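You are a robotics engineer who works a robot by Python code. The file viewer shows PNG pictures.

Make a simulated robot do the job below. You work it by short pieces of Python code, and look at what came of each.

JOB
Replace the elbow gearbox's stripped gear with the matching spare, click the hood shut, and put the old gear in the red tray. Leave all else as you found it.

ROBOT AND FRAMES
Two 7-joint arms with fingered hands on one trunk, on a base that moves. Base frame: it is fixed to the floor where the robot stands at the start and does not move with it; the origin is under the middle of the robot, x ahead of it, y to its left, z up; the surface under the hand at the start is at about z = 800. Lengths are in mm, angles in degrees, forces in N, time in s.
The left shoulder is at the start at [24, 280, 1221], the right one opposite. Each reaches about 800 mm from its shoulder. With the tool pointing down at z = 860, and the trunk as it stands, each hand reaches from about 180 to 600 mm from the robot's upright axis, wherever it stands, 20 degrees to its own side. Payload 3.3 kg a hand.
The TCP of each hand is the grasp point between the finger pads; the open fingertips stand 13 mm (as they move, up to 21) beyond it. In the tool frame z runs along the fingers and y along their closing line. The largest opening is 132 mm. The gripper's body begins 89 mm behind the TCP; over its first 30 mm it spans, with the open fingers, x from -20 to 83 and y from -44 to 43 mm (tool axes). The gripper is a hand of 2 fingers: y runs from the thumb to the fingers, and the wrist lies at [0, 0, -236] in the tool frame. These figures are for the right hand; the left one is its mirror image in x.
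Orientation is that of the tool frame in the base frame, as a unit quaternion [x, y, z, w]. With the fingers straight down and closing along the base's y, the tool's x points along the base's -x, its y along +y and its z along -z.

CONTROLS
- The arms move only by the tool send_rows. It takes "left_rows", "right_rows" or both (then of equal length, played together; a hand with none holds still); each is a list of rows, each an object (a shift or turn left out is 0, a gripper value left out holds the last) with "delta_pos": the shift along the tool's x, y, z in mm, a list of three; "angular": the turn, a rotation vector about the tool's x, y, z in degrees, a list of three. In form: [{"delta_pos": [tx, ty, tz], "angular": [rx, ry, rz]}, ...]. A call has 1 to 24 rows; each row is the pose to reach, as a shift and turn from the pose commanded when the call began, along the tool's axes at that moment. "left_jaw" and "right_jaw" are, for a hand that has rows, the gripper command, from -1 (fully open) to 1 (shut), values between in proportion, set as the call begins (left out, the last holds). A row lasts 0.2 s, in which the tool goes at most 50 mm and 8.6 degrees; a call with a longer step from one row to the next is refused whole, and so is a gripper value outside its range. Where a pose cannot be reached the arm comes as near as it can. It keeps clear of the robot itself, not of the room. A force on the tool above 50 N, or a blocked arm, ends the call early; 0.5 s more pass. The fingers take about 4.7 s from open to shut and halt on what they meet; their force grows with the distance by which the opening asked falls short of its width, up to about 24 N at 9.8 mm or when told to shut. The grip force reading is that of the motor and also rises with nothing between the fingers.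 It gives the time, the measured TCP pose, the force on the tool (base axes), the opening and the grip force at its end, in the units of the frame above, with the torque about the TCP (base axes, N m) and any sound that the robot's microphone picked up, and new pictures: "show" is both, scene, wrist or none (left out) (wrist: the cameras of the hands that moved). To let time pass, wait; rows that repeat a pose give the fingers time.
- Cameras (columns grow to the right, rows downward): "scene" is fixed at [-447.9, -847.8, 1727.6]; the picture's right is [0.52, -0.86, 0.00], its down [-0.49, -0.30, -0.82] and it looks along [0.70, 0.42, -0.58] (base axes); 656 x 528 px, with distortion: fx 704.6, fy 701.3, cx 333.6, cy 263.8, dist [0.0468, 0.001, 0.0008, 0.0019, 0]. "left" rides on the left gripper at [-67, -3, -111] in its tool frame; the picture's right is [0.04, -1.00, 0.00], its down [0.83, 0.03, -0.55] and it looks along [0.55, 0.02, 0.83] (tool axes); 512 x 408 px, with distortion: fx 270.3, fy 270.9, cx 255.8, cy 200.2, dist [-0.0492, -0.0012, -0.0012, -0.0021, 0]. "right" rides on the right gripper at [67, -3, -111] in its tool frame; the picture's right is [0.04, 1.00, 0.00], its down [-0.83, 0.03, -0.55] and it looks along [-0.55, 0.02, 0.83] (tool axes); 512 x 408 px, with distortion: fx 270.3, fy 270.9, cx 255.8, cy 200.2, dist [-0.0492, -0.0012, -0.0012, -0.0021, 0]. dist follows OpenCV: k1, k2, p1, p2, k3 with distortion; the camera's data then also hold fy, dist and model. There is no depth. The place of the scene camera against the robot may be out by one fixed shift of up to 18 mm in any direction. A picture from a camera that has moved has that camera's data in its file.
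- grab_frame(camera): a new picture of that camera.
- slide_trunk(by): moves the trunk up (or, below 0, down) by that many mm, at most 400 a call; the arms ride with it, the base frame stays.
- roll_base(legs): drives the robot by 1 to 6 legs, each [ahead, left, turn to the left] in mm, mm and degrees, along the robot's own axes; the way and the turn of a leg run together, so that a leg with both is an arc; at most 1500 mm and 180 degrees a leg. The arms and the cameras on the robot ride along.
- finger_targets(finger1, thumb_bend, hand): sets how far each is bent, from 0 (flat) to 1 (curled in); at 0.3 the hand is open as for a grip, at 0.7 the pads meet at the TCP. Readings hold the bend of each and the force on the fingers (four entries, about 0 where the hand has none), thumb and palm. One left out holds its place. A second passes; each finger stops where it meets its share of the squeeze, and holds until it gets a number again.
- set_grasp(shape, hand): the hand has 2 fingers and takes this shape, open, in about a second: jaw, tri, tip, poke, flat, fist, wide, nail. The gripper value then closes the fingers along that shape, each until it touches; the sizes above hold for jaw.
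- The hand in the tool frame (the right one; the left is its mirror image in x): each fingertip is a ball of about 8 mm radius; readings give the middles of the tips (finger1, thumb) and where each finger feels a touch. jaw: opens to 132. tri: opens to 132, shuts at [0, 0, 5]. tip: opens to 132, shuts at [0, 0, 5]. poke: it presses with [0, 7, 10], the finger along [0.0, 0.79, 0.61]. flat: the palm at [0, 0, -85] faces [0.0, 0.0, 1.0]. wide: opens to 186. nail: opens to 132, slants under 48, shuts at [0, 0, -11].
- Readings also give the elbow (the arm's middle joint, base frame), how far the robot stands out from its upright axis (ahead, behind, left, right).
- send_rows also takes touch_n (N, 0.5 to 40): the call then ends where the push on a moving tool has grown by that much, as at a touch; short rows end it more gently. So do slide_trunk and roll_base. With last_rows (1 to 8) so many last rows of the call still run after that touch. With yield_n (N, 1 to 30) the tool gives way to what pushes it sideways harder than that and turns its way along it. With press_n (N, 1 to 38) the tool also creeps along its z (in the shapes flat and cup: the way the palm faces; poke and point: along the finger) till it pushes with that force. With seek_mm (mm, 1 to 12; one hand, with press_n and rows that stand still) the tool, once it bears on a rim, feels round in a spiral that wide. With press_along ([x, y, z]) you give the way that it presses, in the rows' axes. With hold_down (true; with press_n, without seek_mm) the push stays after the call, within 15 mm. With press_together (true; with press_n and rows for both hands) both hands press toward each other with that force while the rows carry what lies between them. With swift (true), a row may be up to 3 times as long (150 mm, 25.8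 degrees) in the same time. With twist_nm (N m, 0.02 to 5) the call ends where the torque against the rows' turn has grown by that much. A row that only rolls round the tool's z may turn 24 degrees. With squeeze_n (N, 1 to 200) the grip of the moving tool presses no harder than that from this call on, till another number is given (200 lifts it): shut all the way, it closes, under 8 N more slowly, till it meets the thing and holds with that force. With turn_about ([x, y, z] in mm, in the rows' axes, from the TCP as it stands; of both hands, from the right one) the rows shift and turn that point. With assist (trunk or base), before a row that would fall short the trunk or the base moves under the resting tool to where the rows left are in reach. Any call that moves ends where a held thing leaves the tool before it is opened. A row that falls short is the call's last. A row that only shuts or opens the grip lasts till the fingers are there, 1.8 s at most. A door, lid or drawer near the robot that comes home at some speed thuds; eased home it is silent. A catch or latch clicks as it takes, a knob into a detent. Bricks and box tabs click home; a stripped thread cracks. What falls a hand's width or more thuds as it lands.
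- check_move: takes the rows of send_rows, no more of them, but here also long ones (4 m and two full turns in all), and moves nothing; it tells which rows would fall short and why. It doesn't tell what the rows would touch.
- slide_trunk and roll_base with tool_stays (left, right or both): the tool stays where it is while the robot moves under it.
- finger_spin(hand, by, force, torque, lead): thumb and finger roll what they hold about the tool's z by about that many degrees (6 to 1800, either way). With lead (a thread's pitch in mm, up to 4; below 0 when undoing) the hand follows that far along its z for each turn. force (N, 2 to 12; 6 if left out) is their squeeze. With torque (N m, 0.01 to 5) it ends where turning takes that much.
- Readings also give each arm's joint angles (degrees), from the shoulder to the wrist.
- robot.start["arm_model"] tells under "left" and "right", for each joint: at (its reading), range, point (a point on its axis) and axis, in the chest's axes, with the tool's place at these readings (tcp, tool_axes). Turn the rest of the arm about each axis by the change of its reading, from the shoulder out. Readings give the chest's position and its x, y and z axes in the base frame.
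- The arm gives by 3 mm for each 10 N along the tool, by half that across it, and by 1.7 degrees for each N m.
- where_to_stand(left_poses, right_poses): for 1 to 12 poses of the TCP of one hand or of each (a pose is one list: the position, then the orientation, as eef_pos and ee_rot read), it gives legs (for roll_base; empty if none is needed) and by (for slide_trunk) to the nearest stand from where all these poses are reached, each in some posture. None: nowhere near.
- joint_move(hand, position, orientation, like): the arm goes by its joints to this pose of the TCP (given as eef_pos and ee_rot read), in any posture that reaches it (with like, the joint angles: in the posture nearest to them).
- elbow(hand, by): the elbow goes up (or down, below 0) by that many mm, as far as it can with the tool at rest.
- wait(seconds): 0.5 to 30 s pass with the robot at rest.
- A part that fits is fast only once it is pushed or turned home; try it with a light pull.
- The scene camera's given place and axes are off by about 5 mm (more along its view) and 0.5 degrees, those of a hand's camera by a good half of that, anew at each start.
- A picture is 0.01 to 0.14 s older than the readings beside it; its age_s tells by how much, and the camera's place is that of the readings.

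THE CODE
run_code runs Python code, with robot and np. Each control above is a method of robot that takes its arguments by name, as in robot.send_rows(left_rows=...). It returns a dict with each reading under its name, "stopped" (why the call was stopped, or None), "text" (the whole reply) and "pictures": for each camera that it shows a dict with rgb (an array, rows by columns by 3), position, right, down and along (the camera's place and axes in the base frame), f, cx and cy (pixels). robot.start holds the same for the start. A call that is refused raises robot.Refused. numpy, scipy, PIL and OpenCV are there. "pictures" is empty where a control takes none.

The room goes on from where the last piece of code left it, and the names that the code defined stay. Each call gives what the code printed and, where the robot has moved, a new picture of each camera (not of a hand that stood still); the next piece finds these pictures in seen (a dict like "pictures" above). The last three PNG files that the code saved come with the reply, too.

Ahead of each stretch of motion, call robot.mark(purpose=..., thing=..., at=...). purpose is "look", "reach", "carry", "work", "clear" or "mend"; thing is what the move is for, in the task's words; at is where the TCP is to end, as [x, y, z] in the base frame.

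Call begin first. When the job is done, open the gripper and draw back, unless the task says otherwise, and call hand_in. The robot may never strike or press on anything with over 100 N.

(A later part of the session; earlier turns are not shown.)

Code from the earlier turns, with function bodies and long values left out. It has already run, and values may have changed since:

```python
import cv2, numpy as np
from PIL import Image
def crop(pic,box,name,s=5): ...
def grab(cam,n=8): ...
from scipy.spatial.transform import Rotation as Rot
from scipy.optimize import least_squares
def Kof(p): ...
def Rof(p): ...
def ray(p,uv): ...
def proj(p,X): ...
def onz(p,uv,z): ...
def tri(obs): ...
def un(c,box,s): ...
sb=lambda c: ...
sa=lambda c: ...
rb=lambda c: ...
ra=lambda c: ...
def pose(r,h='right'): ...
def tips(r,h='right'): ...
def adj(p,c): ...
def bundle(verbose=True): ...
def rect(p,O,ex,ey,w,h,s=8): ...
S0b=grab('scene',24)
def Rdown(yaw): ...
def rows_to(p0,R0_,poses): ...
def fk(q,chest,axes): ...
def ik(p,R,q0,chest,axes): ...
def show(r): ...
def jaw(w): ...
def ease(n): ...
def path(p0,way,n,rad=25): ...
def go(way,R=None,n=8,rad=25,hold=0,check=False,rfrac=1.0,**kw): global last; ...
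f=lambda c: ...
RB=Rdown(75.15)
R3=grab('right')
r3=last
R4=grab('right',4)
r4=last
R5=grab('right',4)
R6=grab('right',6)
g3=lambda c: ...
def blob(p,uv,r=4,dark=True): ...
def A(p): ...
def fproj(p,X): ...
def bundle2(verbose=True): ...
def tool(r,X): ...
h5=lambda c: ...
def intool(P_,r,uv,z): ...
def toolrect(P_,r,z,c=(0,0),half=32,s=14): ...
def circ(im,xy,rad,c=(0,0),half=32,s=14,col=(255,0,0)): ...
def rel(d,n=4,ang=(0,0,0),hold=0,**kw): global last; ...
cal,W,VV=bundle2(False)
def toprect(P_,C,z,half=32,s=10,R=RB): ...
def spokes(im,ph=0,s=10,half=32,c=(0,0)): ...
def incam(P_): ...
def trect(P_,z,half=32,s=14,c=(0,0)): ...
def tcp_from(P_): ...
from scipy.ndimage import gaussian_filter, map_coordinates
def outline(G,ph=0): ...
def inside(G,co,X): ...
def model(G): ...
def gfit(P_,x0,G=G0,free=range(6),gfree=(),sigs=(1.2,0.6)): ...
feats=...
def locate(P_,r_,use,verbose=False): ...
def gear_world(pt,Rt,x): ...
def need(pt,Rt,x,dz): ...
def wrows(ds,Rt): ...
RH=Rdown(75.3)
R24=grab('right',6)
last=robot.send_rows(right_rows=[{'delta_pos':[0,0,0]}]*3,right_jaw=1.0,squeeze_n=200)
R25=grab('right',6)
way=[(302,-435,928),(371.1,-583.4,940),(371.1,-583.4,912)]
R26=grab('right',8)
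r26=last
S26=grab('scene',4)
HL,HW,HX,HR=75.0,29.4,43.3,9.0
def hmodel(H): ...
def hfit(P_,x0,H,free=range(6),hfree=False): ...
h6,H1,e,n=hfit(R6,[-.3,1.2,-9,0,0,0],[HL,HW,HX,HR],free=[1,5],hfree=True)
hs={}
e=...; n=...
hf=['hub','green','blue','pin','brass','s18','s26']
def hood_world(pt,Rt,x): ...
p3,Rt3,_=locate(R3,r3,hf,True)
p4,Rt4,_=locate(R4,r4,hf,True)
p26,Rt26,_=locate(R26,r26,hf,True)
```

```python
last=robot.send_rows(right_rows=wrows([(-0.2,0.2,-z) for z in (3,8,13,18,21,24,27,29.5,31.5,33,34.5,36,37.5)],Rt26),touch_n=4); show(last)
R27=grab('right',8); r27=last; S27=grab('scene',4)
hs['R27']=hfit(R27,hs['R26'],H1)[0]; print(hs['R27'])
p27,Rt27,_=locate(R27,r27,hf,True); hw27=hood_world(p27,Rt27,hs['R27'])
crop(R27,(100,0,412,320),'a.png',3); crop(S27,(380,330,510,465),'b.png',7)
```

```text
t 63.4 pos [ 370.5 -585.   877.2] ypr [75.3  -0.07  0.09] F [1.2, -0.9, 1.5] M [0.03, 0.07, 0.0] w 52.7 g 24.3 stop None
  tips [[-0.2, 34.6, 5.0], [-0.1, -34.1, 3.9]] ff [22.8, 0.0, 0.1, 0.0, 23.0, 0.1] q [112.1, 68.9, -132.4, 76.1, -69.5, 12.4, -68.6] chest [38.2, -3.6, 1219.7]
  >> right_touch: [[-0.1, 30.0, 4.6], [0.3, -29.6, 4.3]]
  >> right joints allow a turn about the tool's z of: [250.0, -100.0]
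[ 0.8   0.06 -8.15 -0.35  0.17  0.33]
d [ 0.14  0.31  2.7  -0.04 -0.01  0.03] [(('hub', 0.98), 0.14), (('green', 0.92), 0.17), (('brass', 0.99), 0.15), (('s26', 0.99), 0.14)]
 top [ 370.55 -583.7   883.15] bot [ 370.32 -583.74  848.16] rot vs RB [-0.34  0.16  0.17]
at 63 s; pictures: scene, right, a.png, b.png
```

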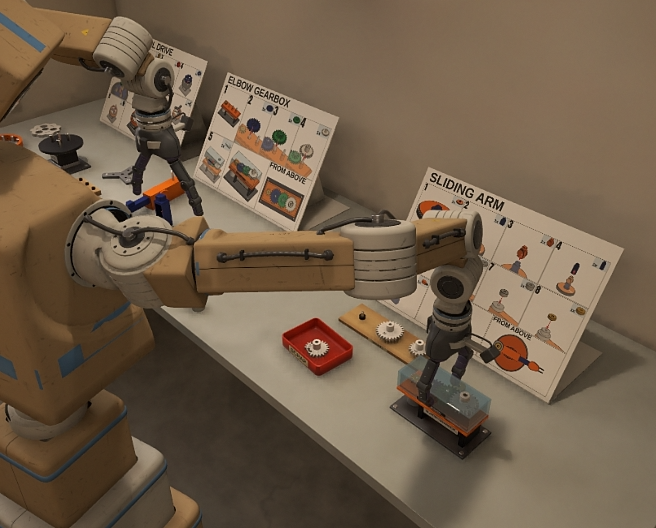

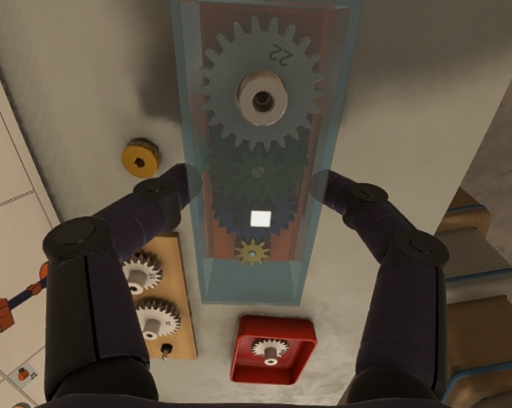

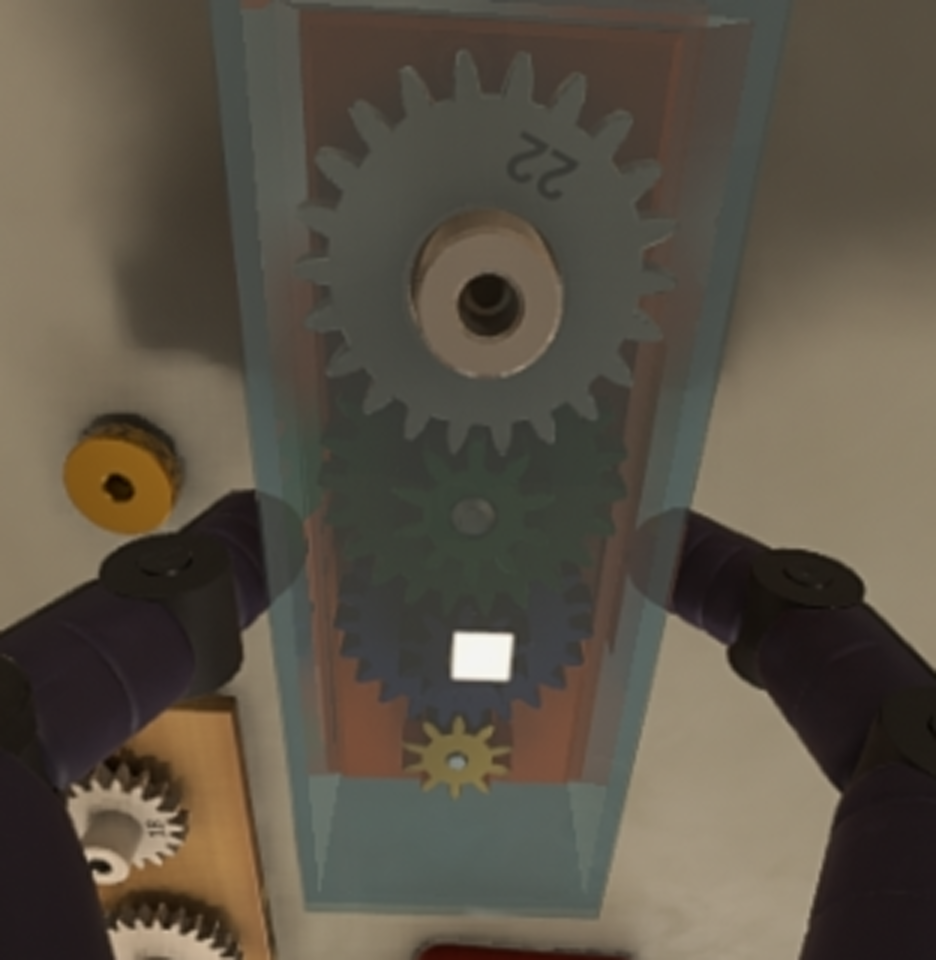

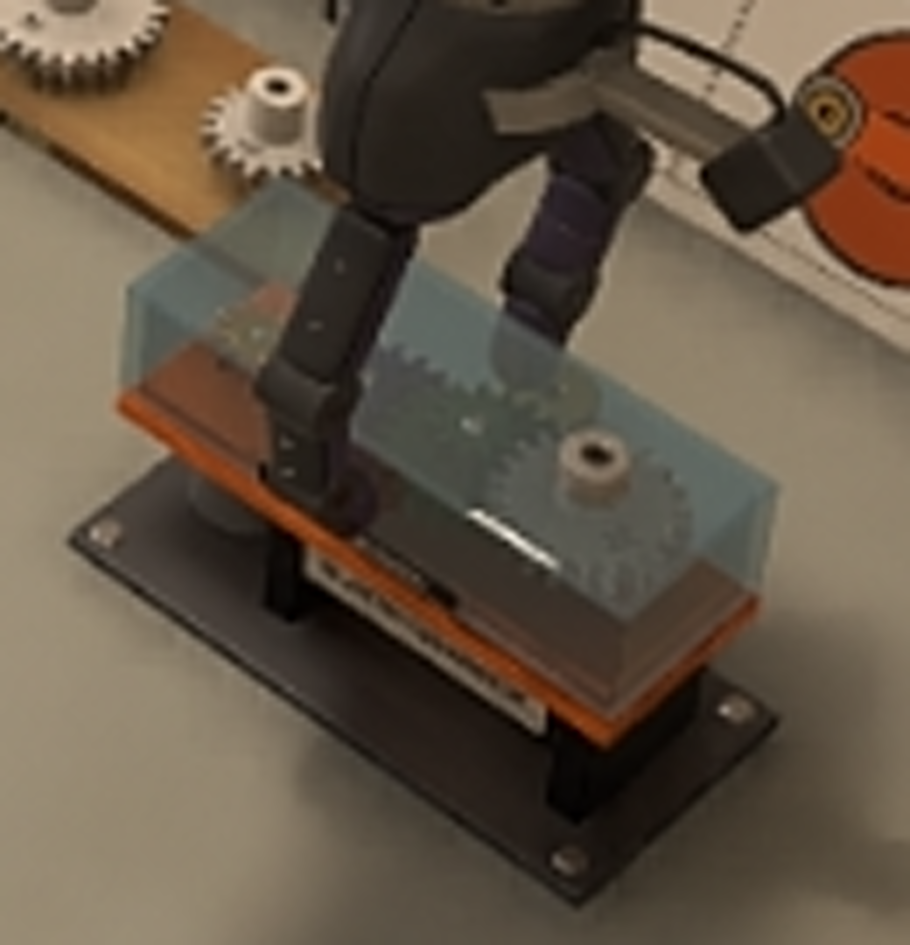

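```python
robot.mark(purpose='work',thing="elbow gearbox's hood",at=[371,-584,875])
last=robot.send_rows(right_rows=[{'delta_pos':[0,0,z]} for z in (1,2,3,4,5,6,7)],touch_n=18); show(last)
R28=grab('right',8); r28=last; S28=grab('scene',4)
hs['R28']=hfit(R28,hs['R27'],H1)[0]; print(hs['R28'])
p28,Rt28,_=locate(R28,r28,hf,True); hw28=hood_world(p28,Rt28,hs['R28'])
crop(S28,(380,330,510,465),'b.png',7)
print(robot.check_move(right_rows=[{'delta_pos':[0,0,0]}])['text'],tips(r28))
```

```text
t 65.1 pos [ 370.5 -583.6  873.2] ypr [75.14  0.    0.  ] F [-1.3, -2.0, 16.5] M [0.02, 0.12, -0.01] w 52.8 g 23.8 stop None
  tips [[-0.2, 34.6, 5.0], [0.2, -32.9, 4.2]] ff [25.9, 0.1, 0.0, 0.1, 25.3, 0.0] q [105.9, 69.3, -124.7, 73.9, -71.3, 10.5, -70.5] chest [36.0, -1.0, 1222.1]
  >> right_touch: [[0.3, 30.0, 5.1], [0.2, -27.5, 4.0]]
  >> right joints allow a turn about the tool's z of: [250.0, -100.0]
  >> heard: snap
[ 0.97  0.46 -9.33 -0.26  0.1   0.3 ]
d [-0.21  0.3   0.7   0.01  0.03  0.02] [(('hub', 0.98), 0.15), (('green', 0.89), 0.32), (('brass', 0.99), 0.12), (('s26', 0.93), 0.03)]
 top [ 370.41 -583.74  882.18] bot [ 370.22 -583.8   847.18] rot vs RB [-0.28  0.17  0.17]
every row is in reach
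right fingertips at the last pose, as now bent (base frame): [[337.0, -575.0, 862.0], [403.0, -592.0, 863.0]] [[ 337.11 -574.53  868.2 ]
 [ 402.25 -592.23  869.  ]]
at 65 s; pictures: scene, b.png
```

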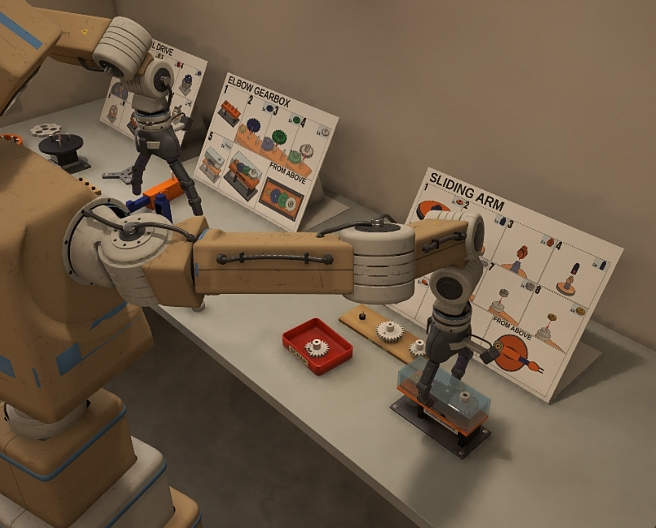

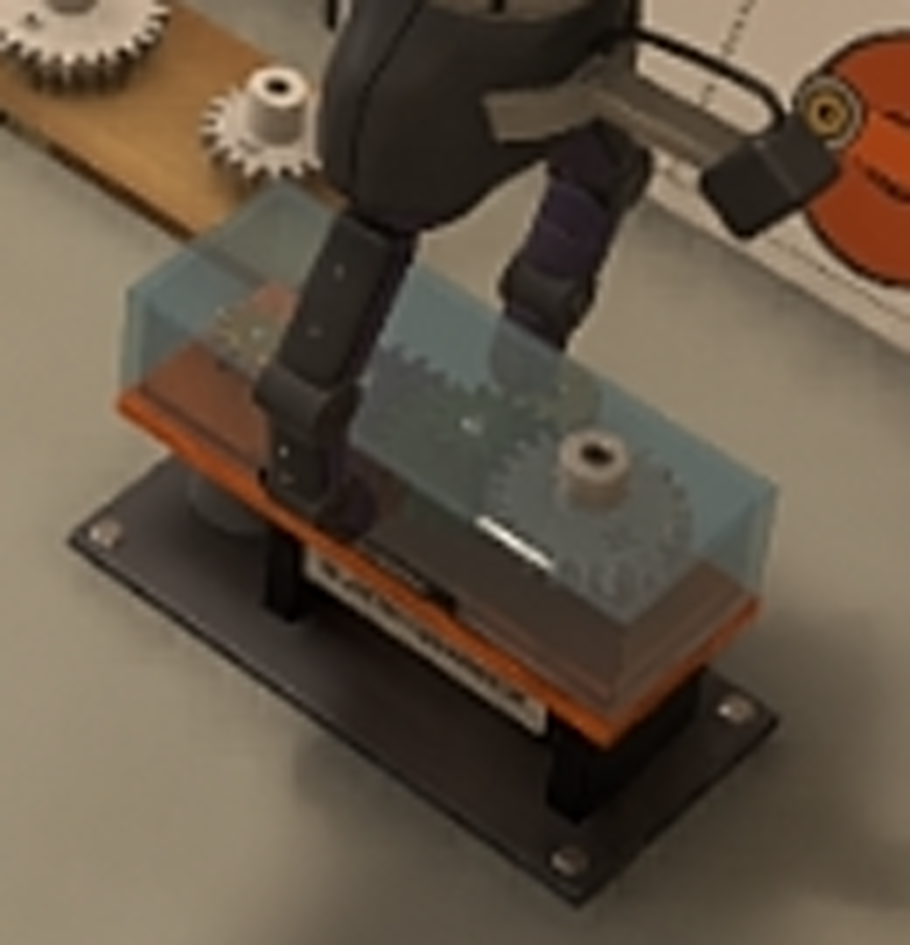

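```python
last=robot.send_rows(right_rows=[{'delta_pos':[0,0,-z]} for z in (3,5.5,7,7.5,7.5,7.5)]); show(last)
R29=grab('right',8); r29=last
hs['R29']=hfit(R29,hs['R27'],H1)[0]; print(hs['R29'])
p29,Rt29,_=locate(R29,r29,hf,True); hw29=hood_world(p29,Rt29,hs['R29'])
```

```text
t 66.4 pos [ 371.7 -584.2  875. ] ypr [75.14  0.02  0.16] F [0.5, -2.0, -0.4] M [0.0, 0.14, 0.02] w 52.8 g 24.4 stop None
  tips [[-0.2, 34.6, 5.0], [0.2, -32.9, 4.2]] ff [24.9, 0.0, 0.1, 0.0, 24.9, 0.0] q [106.4, 69.6, -124.5, 74.6, -72.0, 10.2, -70.3] chest [37.4, -3.4, 1221.5]
  >> left_mean force: [-0.13, -0.36, -0.08]
  >> right_mean force: [-0.07, -1.91, 0.29]
  >> right_touch: [[-0.6, 29.6, 5.1], [0.1, -27.8, 3.8]]
  >> right joints allow a turn about the tool's z of: [250.0, -100.0]
[ 0.92  0.38 -8.22 -0.37  0.09  0.31]
d [ 0.29 -0.29  0.9   0.01  0.02 -0.01] [(('hub', 0.99), 0.12), (('green', 0.92), 0.44), (('brass', 0.99), 0.18), (('s26', 0.96), 0.13)]
 top [ 370.37 -583.81  882.31] bot [ 370.02 -583.83  847.31] rot vs RB [-0.54  0.19  0.13]
at 66 s; pictures: scene
```

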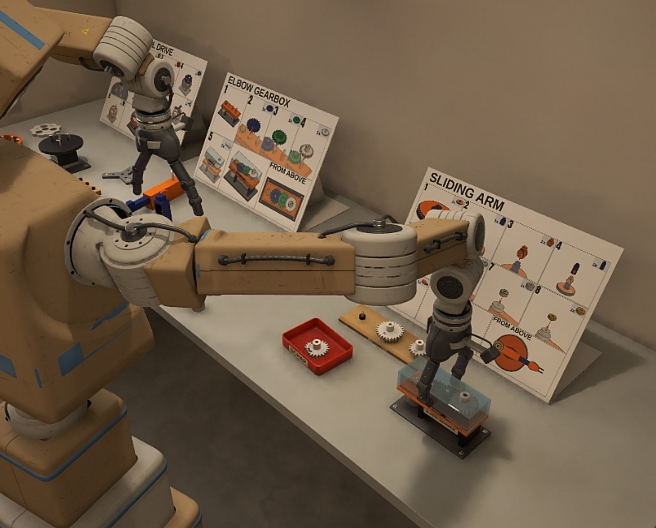

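```python
last=robot.send_rows(right_rows=[{'delta_pos':[0,0,-z]} for z in (0.8,1.5,1.5,1.5)]); show(last)
R30=grab('right',8); r30=last
hs['R30']=hfit(R30,hs['R27'],H1)[0]; print(hs['R30'])
p30,Rt30,_=locate(R30,r30,hf,True); hw30=hood_world(p30,Rt30,hs['R30'])
```

```text
t 67.4 pos [ 371.4 -584.1  875.3] ypr [75.14  0.02  0.16] F [0.3, -1.5, -3.4] M [0.04, 0.07, -0.01] w 52.7 g 24.6 stop None
  tips [[-0.2, 34.6, 5.0], [0.0, -34.4, 4.2]] ff [23.5, 0.1, 0.0, 0.1, 23.4, 0.1] q [106.6, 69.9, -124.4, 75.0, -72.2, 10.0, -70.2] chest [38.6, -3.5, 1222.0]
  >> left_mean force: [0.08, -0.06, -0.16]
  >> right_mean force: [0.65, -1.05, -4.6]
  >> right_touch: [[0.0, 30.3, 5.0], [0.0, -28.9, 4.4]]
  >> right joints allow a turn about the tool's z of: [250.0, -100.0]
[ 0.86  0.11 -7.79 -0.25  0.18  0.29]
d [ 0.27 -0.27  0.59  0.01  0.02 -0.01] [(('hub', 0.99), 0.08), (('green', 0.94), 0.23), (('brass', 0.99), 0.17), (('s26', 0.96), 0.12)]
 top [ 370.34 -583.86  882.47] bot [ 370.06 -583.95  847.47] rot vs RB [-0.4   0.25  0.12]
at 67 s; pictures: scene
```

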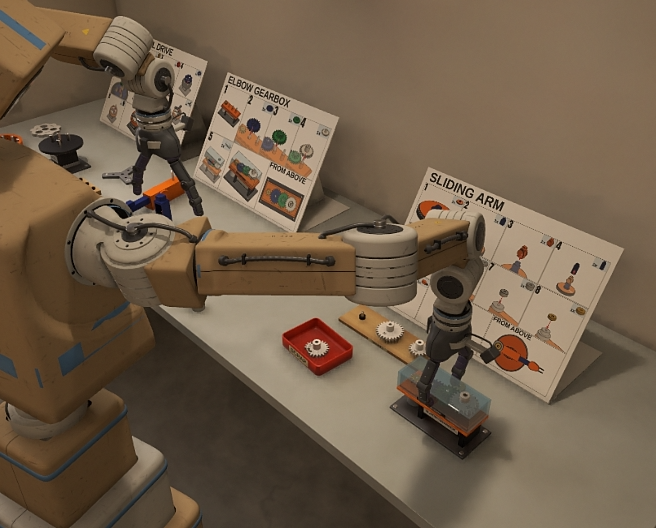

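```python
robot.mark(purpose='clear',thing="elbow gearbox's hood",at=[361,-569,965])
rows=wrows([(0,0,-1.2),(0,0,-1.2),(0,0,-1.2),(0,0,4),(0,0,20),(-2,3,44),(-6,9,68),(-9,13,84),(-10,15,90)],Rt30)
print(robot.check_move(right_rows=rows)['text'])
last=robot.send_rows(right_rows=rows,right_jaw=-1.0); show(last)
R31=grab('right',8); r31=last; S31=grab('scene',12)
a_=np.hstack([S0b['rgb'][295:470,270:510],S31['rgb'][295:470,270:510]])
crop(a_,(0,0,480,175),'a.png',4); crop(R31,(100,0,412,340),'b.png',3)
Image.fromarray(np.clip(np.abs(S31['rgb'].astype(int)-S0b['rgb'])*3,0,255).astype(np.uint8)).resize((1312,1056)).save('c.png')
```

```text
every row is in reach
right fingertips at the last pose, as now bent (base frame): [[327.0, -560.0, 961.0], [394.0, -578.0, 962.0]]
t 69.7 pos [ 360.5 -569.1  967.3] ypr [75.21 -0.09 -0.07] F [-0.8, 0.0, -0.3] M [0.01, 0.04, 0.01] w 132.0 g 0.1 stop None
  tips [[0.3, 73.6, 5.3], [-0.5, -75.0, 4.8]] ff [0.0, 0.1, 0.0, 0.1, 0.0, 0.0] q [132.3, 70.5, -135.6, 83.6, -85.3, 13.1, -66.8] chest [38.4, -3.4, 1222.0]
  >> right joints allow a turn about the tool's z of: [240.0, -100.0]
at 70 s; pictures: scene, right, a.png, b.png, c.png
```

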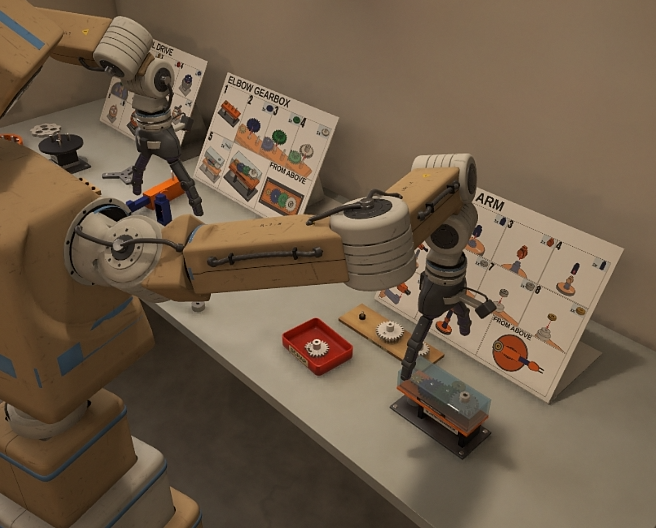

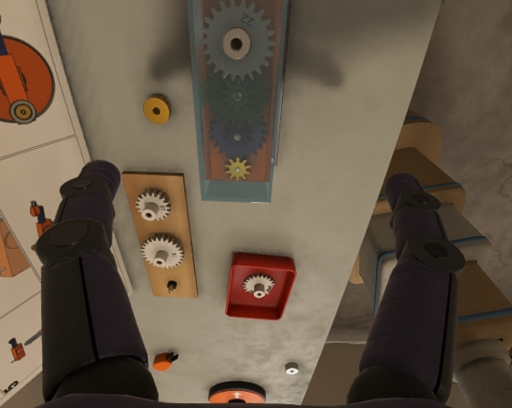

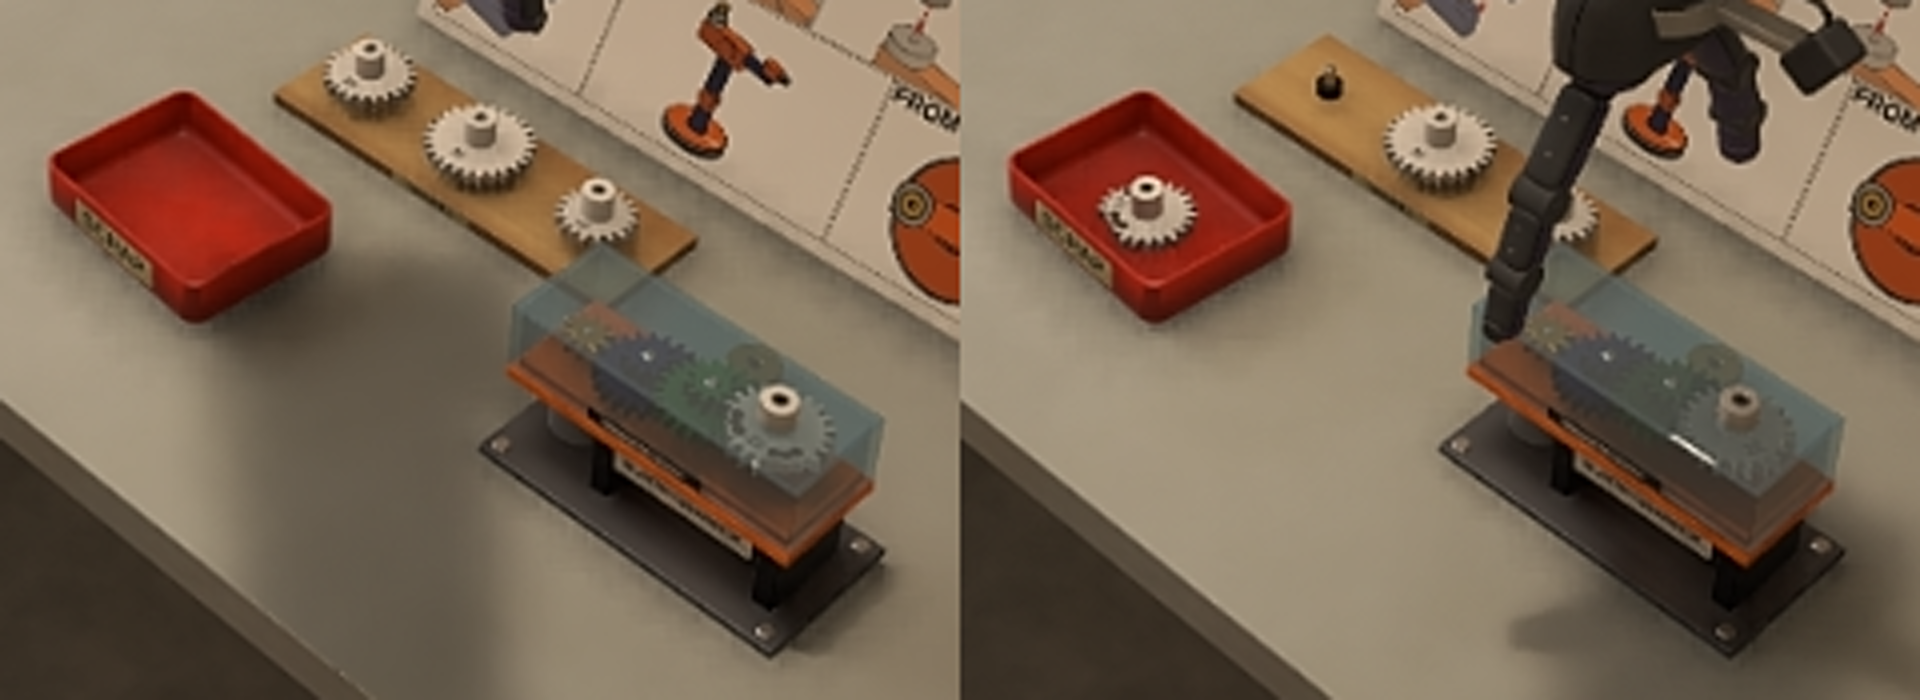

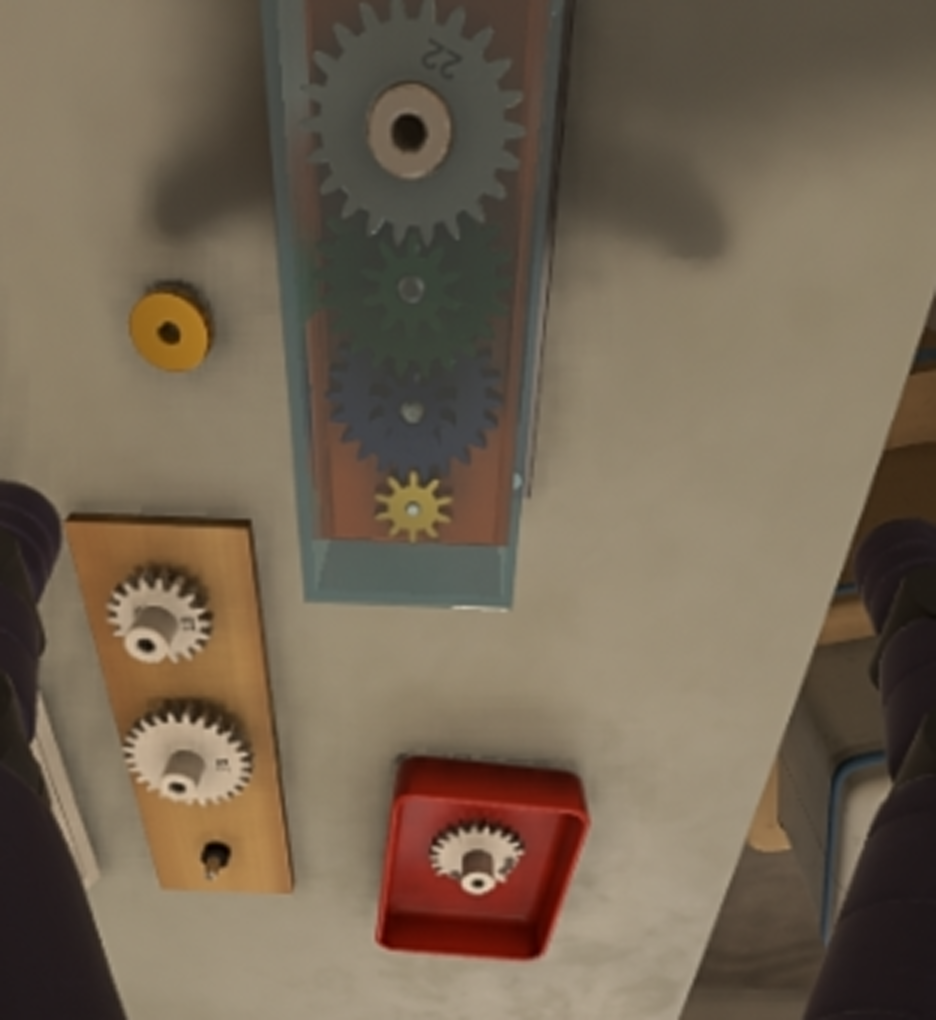

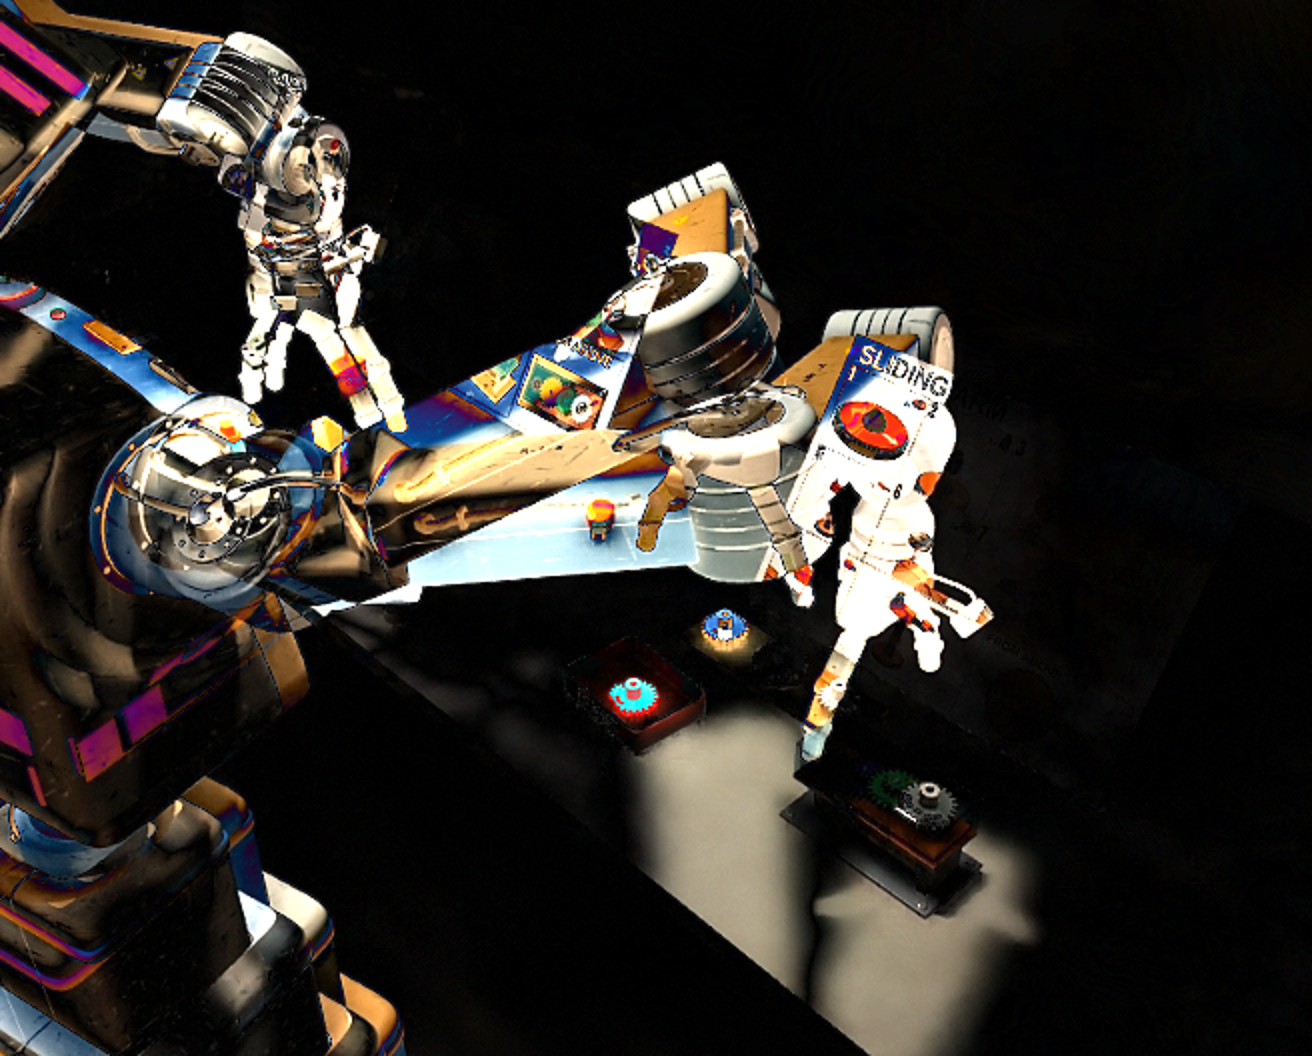

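Request:
hand_in()

```text
Handed in.
```

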